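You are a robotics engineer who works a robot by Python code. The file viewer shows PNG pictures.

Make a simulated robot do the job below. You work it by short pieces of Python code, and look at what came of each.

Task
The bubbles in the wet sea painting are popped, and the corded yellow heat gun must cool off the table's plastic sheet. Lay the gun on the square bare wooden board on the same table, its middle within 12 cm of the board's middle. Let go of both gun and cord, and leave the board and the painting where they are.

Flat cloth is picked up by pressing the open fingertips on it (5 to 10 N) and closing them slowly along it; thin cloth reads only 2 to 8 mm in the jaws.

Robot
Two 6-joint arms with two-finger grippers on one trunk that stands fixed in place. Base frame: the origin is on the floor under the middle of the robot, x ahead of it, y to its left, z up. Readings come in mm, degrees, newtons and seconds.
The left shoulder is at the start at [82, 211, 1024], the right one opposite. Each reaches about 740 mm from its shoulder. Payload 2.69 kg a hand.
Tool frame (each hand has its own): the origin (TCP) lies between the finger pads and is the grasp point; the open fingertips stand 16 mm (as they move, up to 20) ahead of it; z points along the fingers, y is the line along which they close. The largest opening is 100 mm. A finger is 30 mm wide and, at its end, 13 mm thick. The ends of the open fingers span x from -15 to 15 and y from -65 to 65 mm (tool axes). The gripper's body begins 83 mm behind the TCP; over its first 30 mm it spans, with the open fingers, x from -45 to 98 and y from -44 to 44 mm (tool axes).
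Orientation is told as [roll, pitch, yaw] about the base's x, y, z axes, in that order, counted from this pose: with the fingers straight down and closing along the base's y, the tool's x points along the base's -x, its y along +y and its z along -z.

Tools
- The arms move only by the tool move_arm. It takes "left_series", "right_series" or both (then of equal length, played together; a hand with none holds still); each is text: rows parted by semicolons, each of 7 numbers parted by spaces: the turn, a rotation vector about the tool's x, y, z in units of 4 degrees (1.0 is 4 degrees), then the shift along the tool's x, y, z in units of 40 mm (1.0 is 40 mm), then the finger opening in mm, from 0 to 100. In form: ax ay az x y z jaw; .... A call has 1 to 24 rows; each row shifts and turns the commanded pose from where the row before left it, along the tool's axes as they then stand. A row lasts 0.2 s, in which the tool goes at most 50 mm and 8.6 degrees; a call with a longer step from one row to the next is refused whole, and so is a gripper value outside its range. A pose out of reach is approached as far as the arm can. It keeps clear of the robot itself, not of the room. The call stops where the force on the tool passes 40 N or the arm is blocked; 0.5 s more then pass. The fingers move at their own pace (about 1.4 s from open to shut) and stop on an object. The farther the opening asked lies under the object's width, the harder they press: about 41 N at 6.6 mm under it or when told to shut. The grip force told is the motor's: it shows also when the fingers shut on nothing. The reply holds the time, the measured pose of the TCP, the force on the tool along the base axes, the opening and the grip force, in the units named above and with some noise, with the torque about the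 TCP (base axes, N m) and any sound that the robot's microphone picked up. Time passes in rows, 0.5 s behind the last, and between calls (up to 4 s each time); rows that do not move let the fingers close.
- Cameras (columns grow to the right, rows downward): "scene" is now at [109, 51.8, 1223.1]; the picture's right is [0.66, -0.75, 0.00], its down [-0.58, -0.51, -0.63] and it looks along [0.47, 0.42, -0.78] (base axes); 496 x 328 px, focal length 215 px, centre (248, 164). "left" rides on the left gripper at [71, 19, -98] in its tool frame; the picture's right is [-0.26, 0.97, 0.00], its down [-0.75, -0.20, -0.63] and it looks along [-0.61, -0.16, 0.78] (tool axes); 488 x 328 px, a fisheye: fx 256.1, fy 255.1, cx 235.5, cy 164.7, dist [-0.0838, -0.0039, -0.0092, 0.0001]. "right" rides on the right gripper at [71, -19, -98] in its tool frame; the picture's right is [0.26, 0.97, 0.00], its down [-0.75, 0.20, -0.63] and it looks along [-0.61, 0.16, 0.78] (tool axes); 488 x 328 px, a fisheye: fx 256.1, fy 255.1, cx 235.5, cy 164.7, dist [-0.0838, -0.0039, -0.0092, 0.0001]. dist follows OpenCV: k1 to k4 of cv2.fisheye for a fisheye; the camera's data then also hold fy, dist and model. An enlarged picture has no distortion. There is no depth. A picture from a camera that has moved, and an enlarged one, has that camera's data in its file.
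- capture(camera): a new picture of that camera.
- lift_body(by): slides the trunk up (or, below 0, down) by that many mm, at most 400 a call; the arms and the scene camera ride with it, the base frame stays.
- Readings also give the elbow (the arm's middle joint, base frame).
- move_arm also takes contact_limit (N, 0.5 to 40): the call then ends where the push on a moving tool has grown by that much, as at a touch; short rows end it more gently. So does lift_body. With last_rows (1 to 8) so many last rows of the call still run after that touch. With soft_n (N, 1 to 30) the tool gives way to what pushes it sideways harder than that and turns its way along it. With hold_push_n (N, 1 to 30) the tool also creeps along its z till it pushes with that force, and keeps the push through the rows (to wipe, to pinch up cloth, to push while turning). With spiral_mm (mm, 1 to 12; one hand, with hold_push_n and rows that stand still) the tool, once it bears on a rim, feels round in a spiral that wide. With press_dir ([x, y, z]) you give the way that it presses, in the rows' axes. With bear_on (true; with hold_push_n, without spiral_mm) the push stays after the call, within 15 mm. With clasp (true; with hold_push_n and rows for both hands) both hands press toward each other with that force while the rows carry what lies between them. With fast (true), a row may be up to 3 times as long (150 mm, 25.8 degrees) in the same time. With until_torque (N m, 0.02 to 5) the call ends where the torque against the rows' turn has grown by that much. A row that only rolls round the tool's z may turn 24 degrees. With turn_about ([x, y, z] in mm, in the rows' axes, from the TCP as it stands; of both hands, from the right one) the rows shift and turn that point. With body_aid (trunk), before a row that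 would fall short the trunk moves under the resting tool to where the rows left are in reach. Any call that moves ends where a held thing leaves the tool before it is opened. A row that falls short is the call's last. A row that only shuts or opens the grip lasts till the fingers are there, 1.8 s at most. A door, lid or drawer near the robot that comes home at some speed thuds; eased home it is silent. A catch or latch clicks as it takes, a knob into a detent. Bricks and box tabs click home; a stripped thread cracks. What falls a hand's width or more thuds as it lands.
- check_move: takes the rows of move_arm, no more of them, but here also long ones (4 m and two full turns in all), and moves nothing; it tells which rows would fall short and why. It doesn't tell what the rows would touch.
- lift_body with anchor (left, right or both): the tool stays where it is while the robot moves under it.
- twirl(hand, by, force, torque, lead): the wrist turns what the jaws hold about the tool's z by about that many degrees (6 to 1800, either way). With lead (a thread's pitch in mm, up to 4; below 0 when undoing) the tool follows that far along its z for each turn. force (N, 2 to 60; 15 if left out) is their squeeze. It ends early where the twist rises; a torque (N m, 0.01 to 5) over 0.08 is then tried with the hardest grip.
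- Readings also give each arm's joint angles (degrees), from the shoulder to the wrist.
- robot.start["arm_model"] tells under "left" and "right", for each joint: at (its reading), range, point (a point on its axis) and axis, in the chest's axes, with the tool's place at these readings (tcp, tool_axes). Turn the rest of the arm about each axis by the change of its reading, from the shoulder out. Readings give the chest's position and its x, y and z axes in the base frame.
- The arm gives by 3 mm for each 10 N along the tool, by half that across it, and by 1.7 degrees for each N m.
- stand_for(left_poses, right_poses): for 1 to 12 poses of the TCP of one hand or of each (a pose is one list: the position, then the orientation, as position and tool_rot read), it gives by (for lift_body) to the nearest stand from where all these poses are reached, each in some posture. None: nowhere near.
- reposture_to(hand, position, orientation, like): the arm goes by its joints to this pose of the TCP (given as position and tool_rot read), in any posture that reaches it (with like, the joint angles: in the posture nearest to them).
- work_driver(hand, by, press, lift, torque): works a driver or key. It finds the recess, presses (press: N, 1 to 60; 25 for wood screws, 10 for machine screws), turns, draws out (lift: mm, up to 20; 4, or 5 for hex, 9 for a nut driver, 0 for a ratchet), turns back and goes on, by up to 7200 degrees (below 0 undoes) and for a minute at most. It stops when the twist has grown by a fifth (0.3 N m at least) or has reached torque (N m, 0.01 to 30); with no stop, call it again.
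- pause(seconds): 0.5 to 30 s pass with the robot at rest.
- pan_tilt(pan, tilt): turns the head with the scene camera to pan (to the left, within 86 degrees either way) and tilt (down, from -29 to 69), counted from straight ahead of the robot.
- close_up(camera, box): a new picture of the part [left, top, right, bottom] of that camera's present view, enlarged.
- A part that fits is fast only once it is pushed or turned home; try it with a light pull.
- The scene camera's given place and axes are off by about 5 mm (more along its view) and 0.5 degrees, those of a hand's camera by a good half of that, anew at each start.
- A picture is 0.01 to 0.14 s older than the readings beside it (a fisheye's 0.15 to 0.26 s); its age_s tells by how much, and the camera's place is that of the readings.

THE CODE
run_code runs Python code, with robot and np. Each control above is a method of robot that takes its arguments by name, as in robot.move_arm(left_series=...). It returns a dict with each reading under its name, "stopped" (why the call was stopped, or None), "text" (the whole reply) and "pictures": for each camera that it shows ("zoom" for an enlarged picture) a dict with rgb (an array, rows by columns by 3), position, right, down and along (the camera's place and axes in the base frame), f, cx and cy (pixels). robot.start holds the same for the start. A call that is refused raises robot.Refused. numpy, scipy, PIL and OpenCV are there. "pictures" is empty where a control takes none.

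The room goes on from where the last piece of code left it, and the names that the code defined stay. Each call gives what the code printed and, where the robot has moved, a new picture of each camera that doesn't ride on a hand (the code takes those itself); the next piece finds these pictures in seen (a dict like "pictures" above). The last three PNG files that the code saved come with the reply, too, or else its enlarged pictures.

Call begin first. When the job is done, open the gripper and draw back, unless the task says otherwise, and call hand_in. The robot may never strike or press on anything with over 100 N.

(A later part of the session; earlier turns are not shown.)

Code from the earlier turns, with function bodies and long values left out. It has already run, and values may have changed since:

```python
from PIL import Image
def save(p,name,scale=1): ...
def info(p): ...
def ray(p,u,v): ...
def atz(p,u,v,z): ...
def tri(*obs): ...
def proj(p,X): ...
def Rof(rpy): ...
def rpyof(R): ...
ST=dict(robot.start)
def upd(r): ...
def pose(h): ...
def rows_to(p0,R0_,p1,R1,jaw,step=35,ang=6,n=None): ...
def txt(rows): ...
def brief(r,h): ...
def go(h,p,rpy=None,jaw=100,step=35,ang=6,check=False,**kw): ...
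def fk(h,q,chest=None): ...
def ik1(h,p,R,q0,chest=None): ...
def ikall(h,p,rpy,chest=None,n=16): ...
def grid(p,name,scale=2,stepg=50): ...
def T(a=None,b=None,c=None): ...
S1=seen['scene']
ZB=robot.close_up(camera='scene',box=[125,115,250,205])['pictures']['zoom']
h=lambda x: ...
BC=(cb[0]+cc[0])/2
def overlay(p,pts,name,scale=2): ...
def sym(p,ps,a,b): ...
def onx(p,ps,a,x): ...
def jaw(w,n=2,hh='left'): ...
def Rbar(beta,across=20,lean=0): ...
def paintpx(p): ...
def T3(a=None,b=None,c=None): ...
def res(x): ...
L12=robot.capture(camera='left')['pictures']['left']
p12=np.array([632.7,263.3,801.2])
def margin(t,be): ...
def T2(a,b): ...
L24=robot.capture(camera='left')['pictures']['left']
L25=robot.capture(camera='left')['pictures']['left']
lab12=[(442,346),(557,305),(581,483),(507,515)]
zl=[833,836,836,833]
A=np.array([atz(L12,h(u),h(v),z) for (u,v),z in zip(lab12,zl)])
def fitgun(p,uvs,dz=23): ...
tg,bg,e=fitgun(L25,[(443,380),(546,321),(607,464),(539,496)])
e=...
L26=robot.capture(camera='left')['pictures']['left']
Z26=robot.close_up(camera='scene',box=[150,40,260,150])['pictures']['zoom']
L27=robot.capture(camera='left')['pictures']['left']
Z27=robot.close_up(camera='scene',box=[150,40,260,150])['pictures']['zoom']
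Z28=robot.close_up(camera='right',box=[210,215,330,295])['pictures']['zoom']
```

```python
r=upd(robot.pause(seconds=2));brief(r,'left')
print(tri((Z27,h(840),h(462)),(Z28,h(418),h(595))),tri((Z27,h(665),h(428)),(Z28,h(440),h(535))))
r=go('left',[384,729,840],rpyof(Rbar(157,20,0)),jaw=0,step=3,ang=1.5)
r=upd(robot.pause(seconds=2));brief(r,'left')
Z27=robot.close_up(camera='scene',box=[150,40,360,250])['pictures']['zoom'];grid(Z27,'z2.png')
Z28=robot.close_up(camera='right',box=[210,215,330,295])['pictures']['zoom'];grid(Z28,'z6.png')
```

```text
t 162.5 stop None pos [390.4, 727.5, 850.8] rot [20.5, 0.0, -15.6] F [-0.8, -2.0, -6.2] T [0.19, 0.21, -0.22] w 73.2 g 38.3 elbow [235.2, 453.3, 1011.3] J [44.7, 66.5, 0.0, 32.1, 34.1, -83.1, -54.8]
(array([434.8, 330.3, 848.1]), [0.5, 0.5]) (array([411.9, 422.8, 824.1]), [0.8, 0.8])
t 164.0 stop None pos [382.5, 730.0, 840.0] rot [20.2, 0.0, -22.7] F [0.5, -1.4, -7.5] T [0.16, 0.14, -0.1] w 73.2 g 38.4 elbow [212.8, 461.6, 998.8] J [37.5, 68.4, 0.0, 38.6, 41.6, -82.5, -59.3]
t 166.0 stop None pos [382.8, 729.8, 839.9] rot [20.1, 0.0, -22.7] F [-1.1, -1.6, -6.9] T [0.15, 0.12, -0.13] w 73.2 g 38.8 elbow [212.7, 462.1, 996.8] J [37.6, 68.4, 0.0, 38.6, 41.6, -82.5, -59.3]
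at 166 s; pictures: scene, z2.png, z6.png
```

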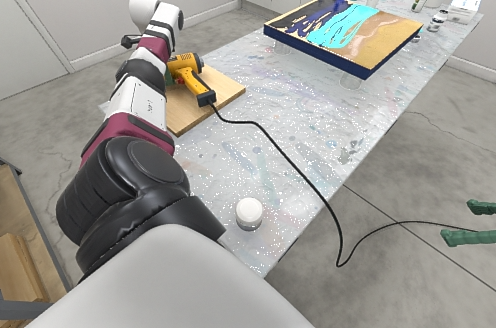

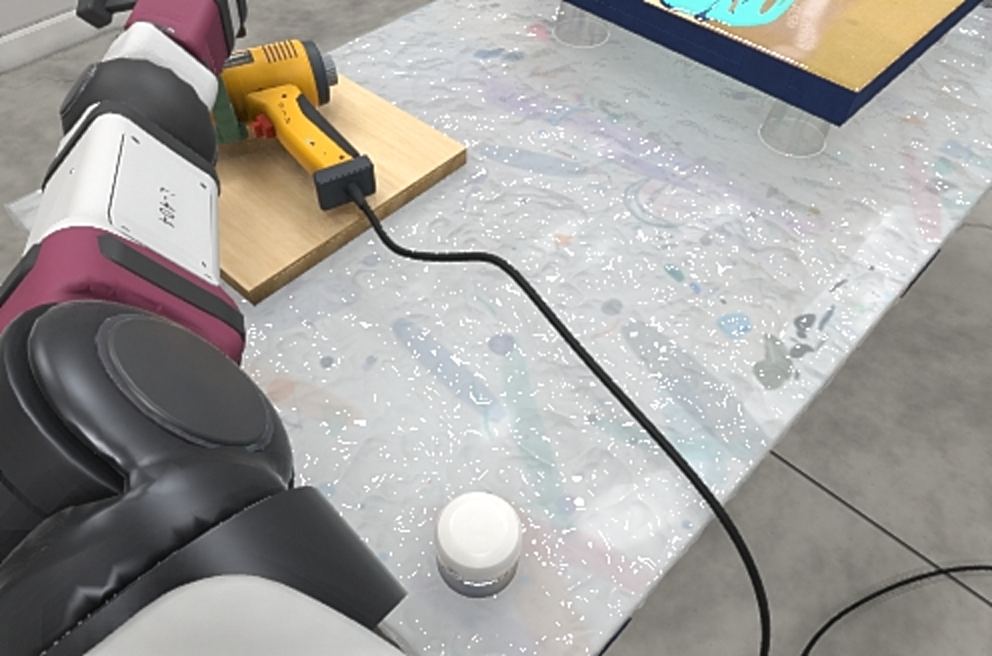

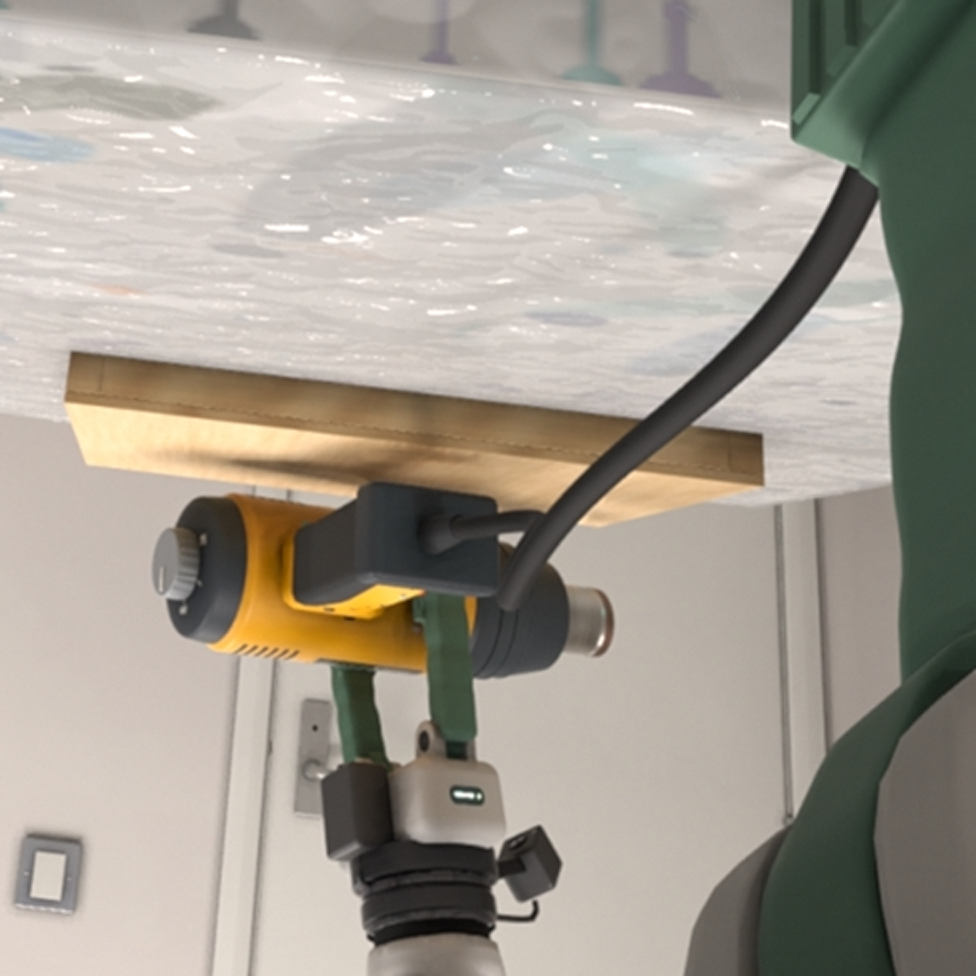

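```python
print(margin([388,729],153))
r=go('left',[388,729,832],rpyof(Rbar(153,20,0)),jaw=0,step=2,ang=1.5,contact_limit=5)
for i in range(8):
    p,R=pose('left')
    s=R.T@np.array([0,0,-2.])/40
    r=upd(robot.move_arm(left_series='0 0 0 %.4f %.4f %.4f 0; 0 0 0 0 0 0 0; 0 0 0 0 0 0 0; 0 0 0 0 0 0 0'%tuple(s)));brief(r,'left')
    if r['left_force'][2]>-0.7 or r['stopped']: break
jaw(70,3);jaw(77,3);jaw(84,3)
r=upd(robot.pause(seconds=1.5));brief(r,'left')
L28=robot.capture(camera='left')['pictures']['left'];save(L28,'l.png',2)
Z29=robot.close_up(camera='scene',box=[150,40,260,150])['pictures']['zoom'];grid(Z29,'z2.png')
Z30=robot.close_up(camera='right',box=[210,215,330,295])['pictures']['zoom'];grid(Z30,'z6.png')
```

```text
(array([ 5., 29., 52.,  3., 15., 48., 84., 24.]), 51)
t 167.6 stop None pos [389.1, 729.9, 830.6] rot [20.0, -0.2, -26.6] F [-0.6, -1.3, -6.7] T [0.21, 0.07, -0.05] w 73.2 g 39.0 elbow [220.2, 458.7, 1002.3] J [40.1, 67.3, 0.0, 34.1, 41.2, -80.0, -65.3]
t 168.4 stop None pos [388.6, 730.3, 829.3] rot [20.1, -0.2, -26.5] F [0.1, -1.5, -7.0] T [0.2, 0.13, -0.04] w 73.2 g 38.6 elbow [220.2, 458.7, 1002.3] J [40.0, 67.2, 0.0, 33.7, 41.2, -79.6, -65.4]
t 169.3 stop None pos [388.6, 730.3, 827.4] rot [20.0, -0.1, -26.5] F [-0.1, -1.7, -5.9] T [0.18, 0.07, -0.05] w 73.2 g 39.2 elbow [223.6, 457.4, 1000.2] J [40.6, 66.9, 0.0, 32.7, 40.8, -79.1, -65.8]
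t 170.2 stop None pos [388.5, 728.9, 824.4] rot [20.0, -0.1, -26.5] F [-1.1, -0.3, -7.1] T [0.16, 0.1, -0.11] w 73.2 g 38.9 elbow [221.7, 458.8, 997.9] J [38.9, 67.1, 0.0, 34.7, 41.7, -79.4, -64.8]
t 171.8 stop None pos [389.4, 729.3, 823.8] rot [19.8, -0.1, -26.8] F [0.1, -1.8, -5.3] T [0.13, -0.04, -0.04] w 73.2 g 38.5 elbow [231.8, 454.1, 1002.7] J [41.9, 66.4, 0.0, 30.1, 39.9, -78.0, -67.3]
t 172.6 stop None pos [386.8, 728.6, 824.0] rot [19.9, -0.2, -26.7] F [-0.2, -0.5, -0.6] T [0.06, 0.18, -0.05] w 73.2 g 38.2 elbow [225.6, 456.6, 999.7] J [41.2, 66.5, 0.0, 30.9, 40.3, -78.1, -66.9]
t 174.2 stop None pos [387.3, 728.9, 824.3] rot [19.8, -0.3, -26.8] F [0.0, -2.1, -5.6] T [0.17, 0.06, -0.08] w 73.2 g 13.5 elbow [225.5, 455.1, 1002.4] J [40.3, 66.9, 0.0, 32.2, 41.3, -78.6, -66.4]
t 176.2 stop None pos [388.5, 729.2, 823.5] rot [20.0, 0.0, -26.8] F [-0.5, 0.8, 0.2] T [0.02, 0.01, -0.02] w 76.2 g 0.1 elbow [232.7, 455.2, 999.4] J [42.3, 66.1, 0.0, 29.5, 39.5, -77.7, -67.5]
t 177.3 stop None pos [388.3, 728.3, 823.7] rot [20.4, -0.2, -26.8] F [0.5, 0.3, -0.6] T [-0.02, 0.0, 0.0] w 83.7 g 0.0 elbow [215.9, 456.7, 998.0] J [38.5, 66.9, 0.0, 34.7, 41.6, -78.7, -64.9]
t 178.8 stop None pos [388.5, 728.3, 823.4] rot [20.4, -0.2, -26.8] F [-1.2, 0.0, 0.1] T [-0.04, 0.03, 0.03] w 83.7 g 0.0 elbow [221.5, 457.8, 995.9] J [38.8, 66.8, 0.0, 34.3, 41.4, -78.6, -65.1]
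at 179 s; pictures: scene, l.png, z2.png, z6.png
```

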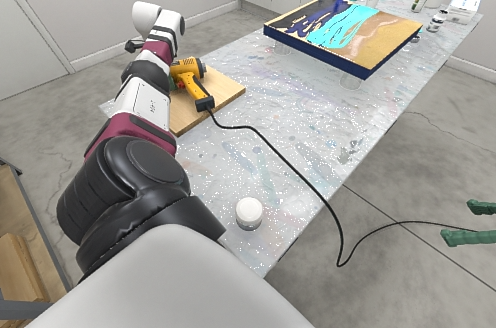

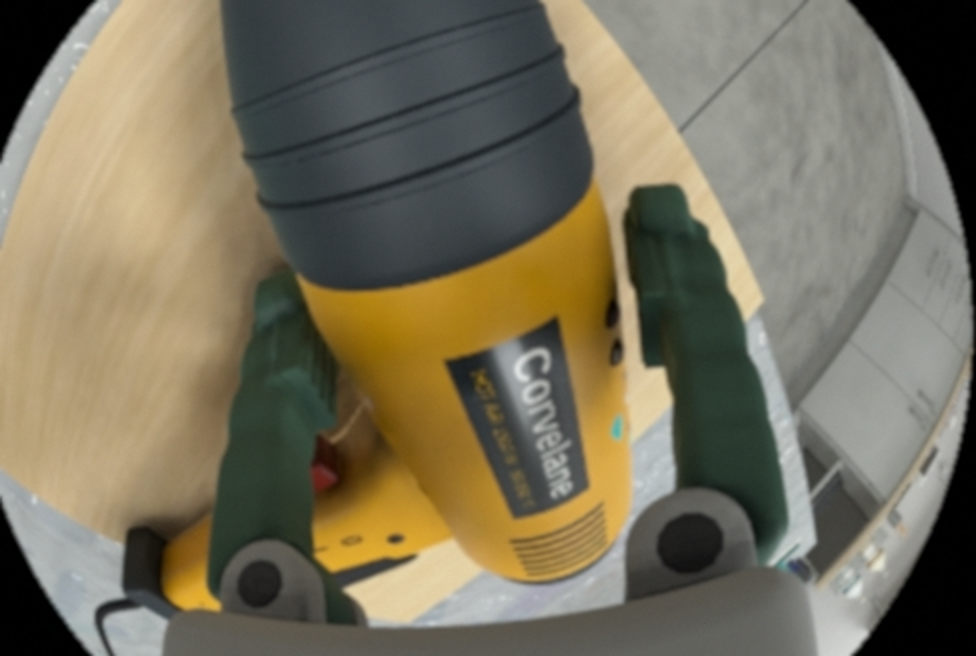

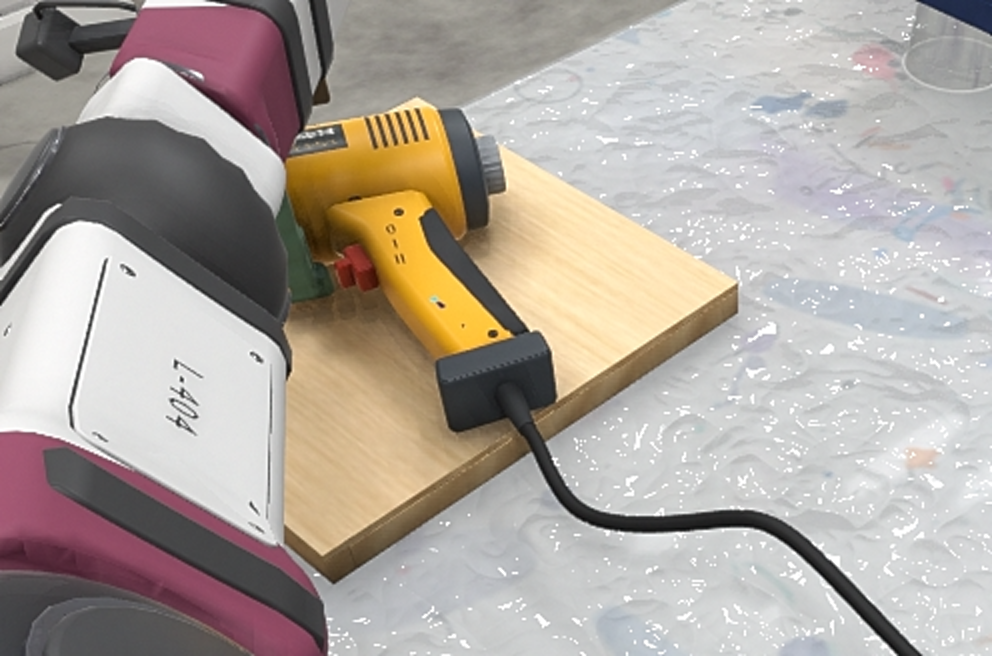

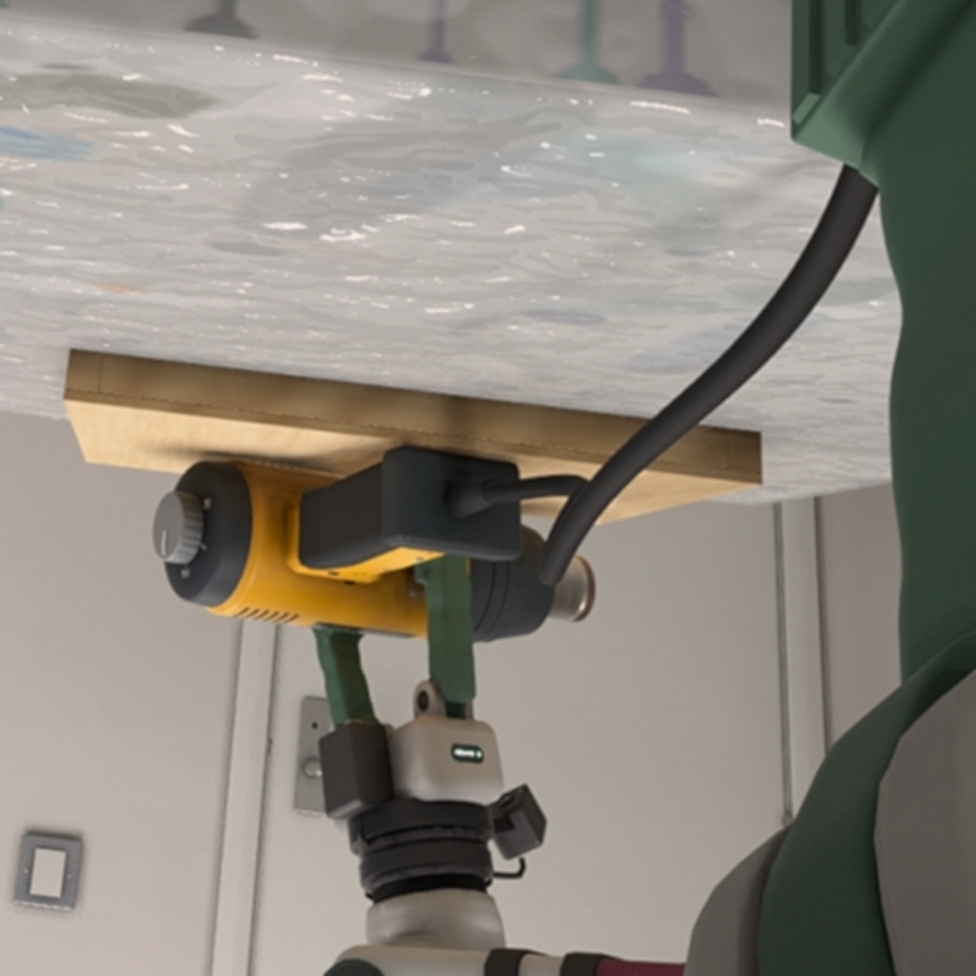

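```python
p,R=pose('left')
r=go('left',p+R[:,0]*5-R[:,2]*2,None,jaw=84,step=2,contact_limit=3)
jaw(90)
p,R=pose('left')
r=go('left',p-R[:,2]*70,None,jaw=90,step=6,contact_limit=3)
if not r['stopped']:
    r=upd(robot.lift_body(by=150));brief(r,'left');print(r['chest position'])
    jaw(100)
L29=robot.capture(camera='left')['pictures']['left'];save(L29,'l.png',2)
```

```text
t 179.9 stop None pos [382.6, 731.4, 823.5] rot [20.3, -0.2, -26.8] F [-0.4, -0.2, -0.3] T [-0.03, 0.01, -0.03] w 83.7 g 0.1 elbow [212.2, 459.3, 992.0] J [37.4, 67.5, 0.0, 35.3, 42.7, -78.7, -65.0]
t 180.8 stop None pos [382.8, 731.6, 823.4] rot [20.3, -0.2, -26.8] F [0.2, 0.0, -0.2] T [0.01, 0.0, 0.01] w 89.4 g 0.1 elbow [214.5, 460.5, 994.9] J [37.8, 67.4, 0.0, 34.8, 42.5, -78.5, -65.3]
t 183.9 stop None pos [372.3, 709.9, 888.8] rot [20.4, -0.2, -26.8] F [0.3, 1.3, -0.6] T [0.01, 0.02, 0.0] w 89.4 g 0.1 elbow [162.8, 483.2, 1016.6] J [24.8, 78.0, 0.0, 60.9, 56.2, -90.0, -50.6]
t 186.3 stop None pos [372.8, 710.9, 1036.7] rot [20.3, -0.2, -26.8] F [0.0, -0.4, 0.6] T [0.01, -0.02, 0.0] w 89.4 g 0.1 elbow [164.1, 486.4, 1165.3] J [25.3, 77.8, 0.0, 60.2, 55.8, -90.1, -51.2]
[0.7, 0.5, 1197.8]
t 187.3 stop None pos [372.7, 709.9, 1038.5] rot [20.3, -0.2, -26.8] F [-0.2, 0.1, 0.2] T [0.0, -0.02, 0.01] w 100.2 g 0.2 elbow [163.9, 486.4, 1162.9] J [25.1, 77.9, 0.0, 60.5, 56.0, -90.1, -51.0]
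at 187 s; pictures: scene, l.png
```

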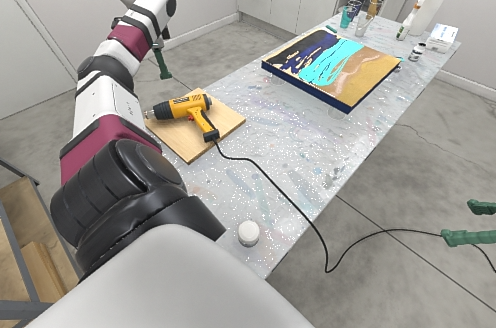

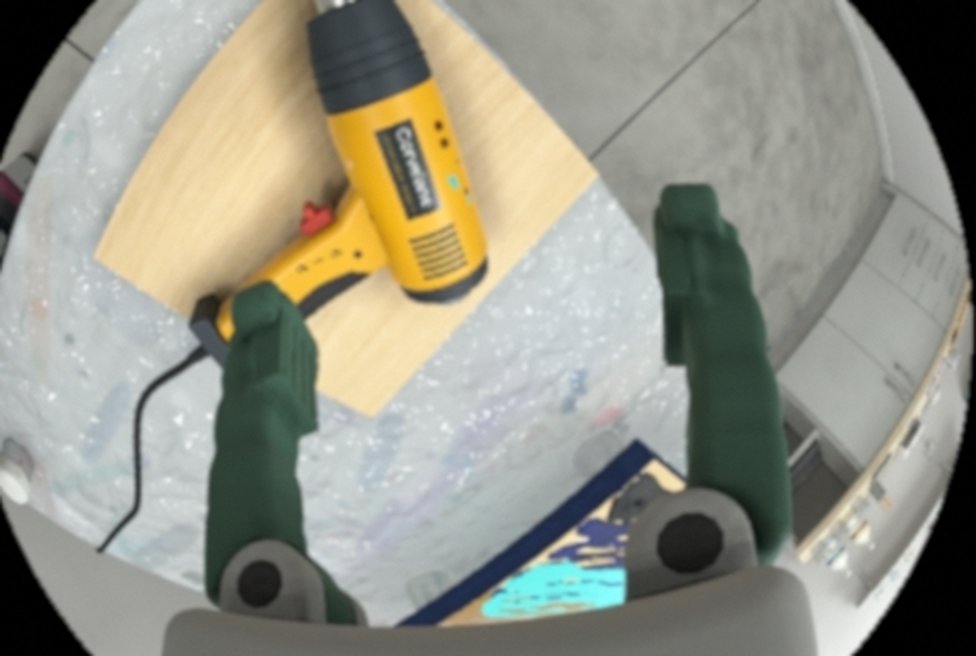

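```python
r=upd(robot.lift_body(by=82));print(r['chest position'])
r=go('left',[300,700,1150],rpyof(Rbar(153,20,0)),jaw=100,step=20)
r=upd(robot.pan_tilt(pan=41.3,tilt=50.9))
Za=robot.close_up(camera='scene',box=[125,105,250,205])['pictures']['zoom']
La=robot.capture(camera='left')['pictures']['left']
r=upd(robot.pause(seconds=20));brief(r,'left');brief(r,'right')
Zb=robot.close_up(camera='scene',box=[125,105,250,205])['pictures']['zoom'];grid(Zb,'z2.png')
Lb=robot.capture(camera='left')['pictures']['left'];save(Lb,'l.png',2)
def yel(p):
    im=np.asarray(p['rgb']).astype(float);m=(im[...,0]>170)&(im[...,2]<70)&(im[...,1]>110);ys,xs=np.nonzero(m);return round(xs.mean(),2),round(ys.mean(),2),len(xs)
print(yel(Za),yel(Zb))
S5=robot.capture(camera='scene')['pictures']['scene']
print(info(S1)['position'],info(S5)['position'])
Image.fromarray(np.hstack([S1['rgb'],S5['rgb']]).astype(np.uint8)).resize((1488,492),Image.LANCZOS).save('s.png')
```

```text
[-0.5, 0.5, 1281.7]
t 190.3 stop None pos [318.9, 703.0, 1143.8] rot [20.0, -0.2, -26.7] F [0.4, 0.5, 0.5] T [0.0, 0.03, -0.02] w 100.2 g 0.0 elbow [104.9, 476.1, 1388.3] J [-30.1, 115.8, 0.0, 74.7, 109.2, -54.4, -43.6]
  >> left hand out of reach, approached as far as the arm can: row 4 (row 4: the arm can't take that pose from this posture; short by 4.0 mm and 0.0 degrees)
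t 211.3 stop None pos [317.9, 702.6, 1143.3] rot [19.9, -0.2, -26.7] F [-0.1, -0.1, 0.7] T [-0.02, 0.03, -0.01] w 100.2 g 0.1 elbow [102.7, 479.0, 1388.7] J [-29.8, 115.6, 0.0, 74.8, 108.9, -54.8, -43.4]
t 211.3 stop None pos [539.8, -169.0, 1040.3] rot [0.2, -25.1, 79.8] F [-0.7, -1.1, 0.5] T [-0.03, 0.01, 0.01] w 100.2 g 0.1 elbow [308.3, -305.6, 1136.4] J [47.0, 26.5, 0.0, 65.6, -129.0, 105.3, 111.8]
(np.float64(231.91), np.float64(136.82), 2501) (np.float64(231.89), np.float64(136.82), 2522)
[ 108.9   51.5 1483. ] [ 109.1   51.9 1484.9]
at 211 s; pictures: scene, z2.png, l.png, s.png
```

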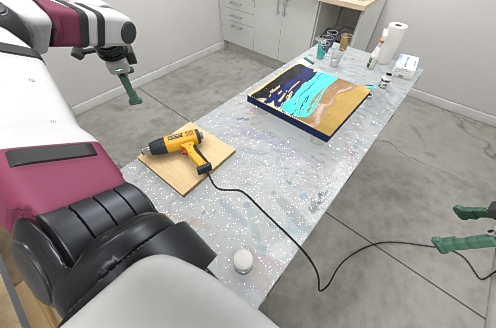

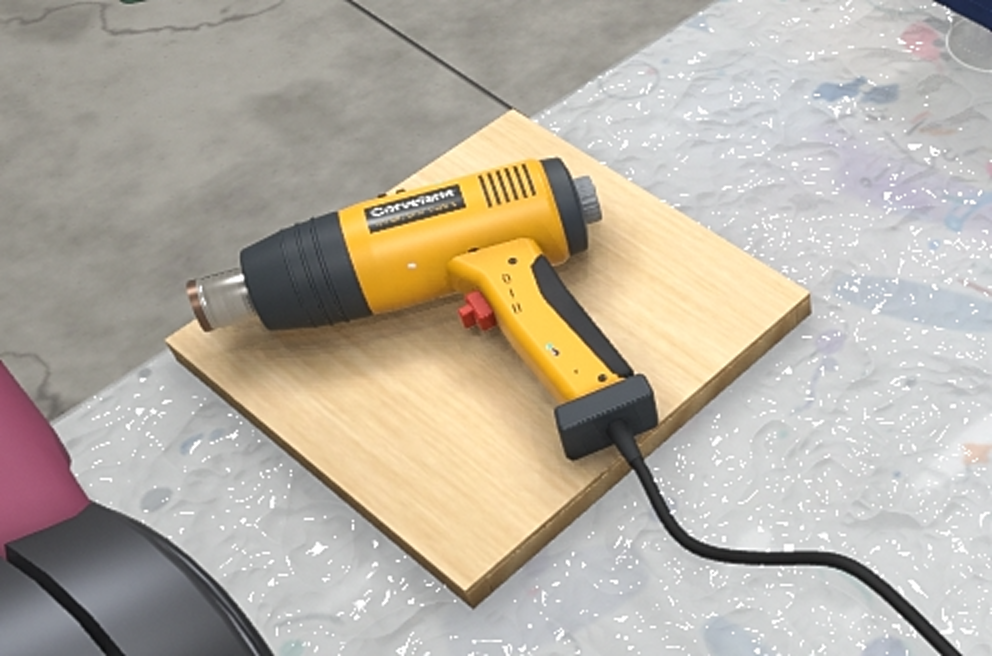

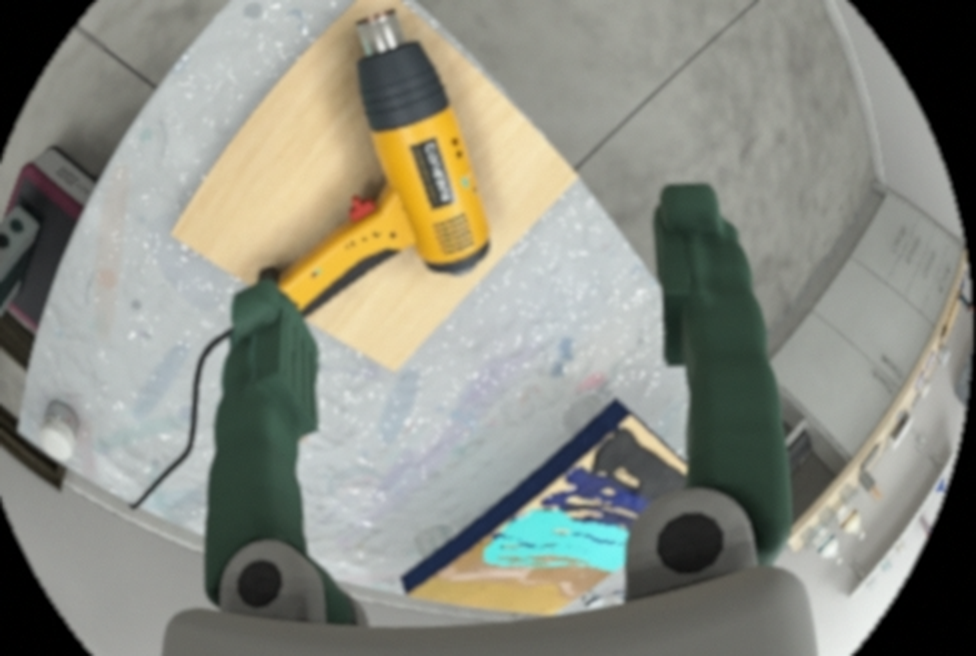

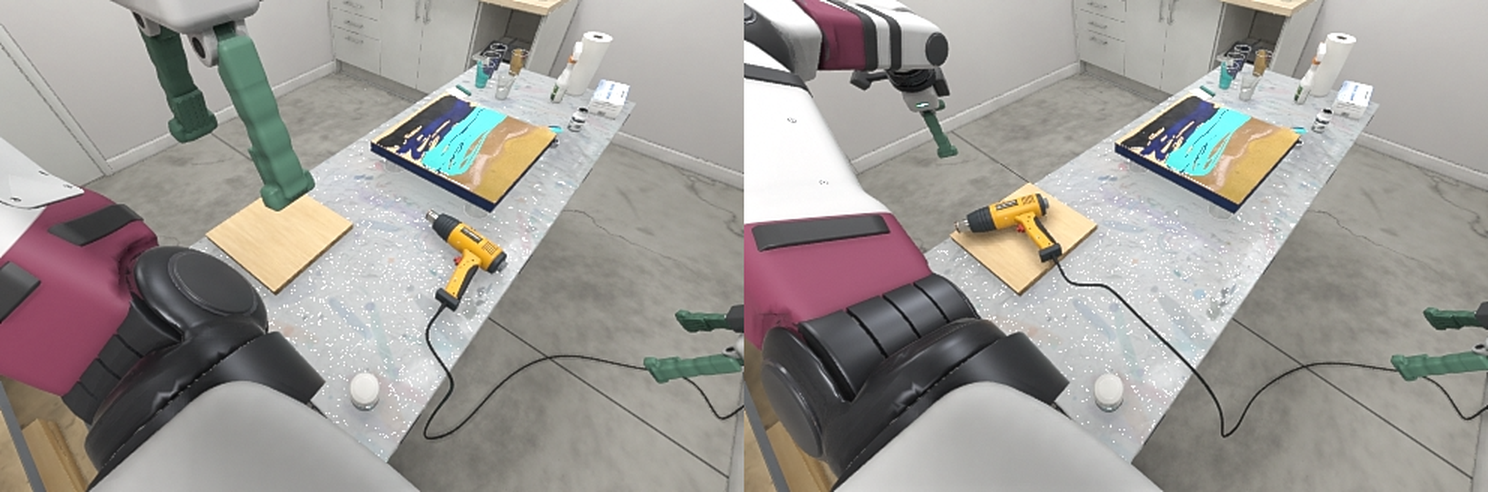

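```python
cs=np.array([atz(Zb,h(u),h(v),786) for u,v in ((471,587),(810,295),(512,109),(165,341))]);print('board now',cs.round())
print('board before',np.array([atz(ZB,h(u),h(v),786) for u,v in ((467,577),(845,250),(127,302))]).round())
C=cs.mean(0)[:2]
noz=atz(Zb,h(196),h(306),826)[:2];kn=atz(Zb,h(595),h(197),821)[:2];ft=atz(Zb,h(618),h(428),807)[:2]
b=(noz-kn)/np.linalg.norm(noz-kn);a=np.array([b[1],-b[0]]);mid=(noz+kn)/2
box=mid+a*(37+(ft-mid)@a)/2;com=mid-30*b-38*a
print('centre',C.round(),'nozzle',noz.round(),'knob',kn.round(),'foot',ft.round())
print('outline middle off',np.linalg.norm(box-C).round(),'centre of weight off',np.linalg.norm(com-C).round(),'barrel middle off',np.linalg.norm(mid-C).round())
```

```text
board now [[266. 512. 786.]
 [560. 522. 786.]
 [550. 826. 786.]
 [250. 813. 786.]]
board before [[265. 511. 786.]
 [560. 522. 786.]
 [250. 812. 786.]]
centre [406. 668.] nozzle [271. 781.] knob [507. 672.] foot [390. 520.]
outline middle off 50.0 centre of weight off 13.0 barrel middle off 61.0
at 211 s; pictures: none, as the robot has not moved
```

Request:
hand_in()

```text
Handed in.
```

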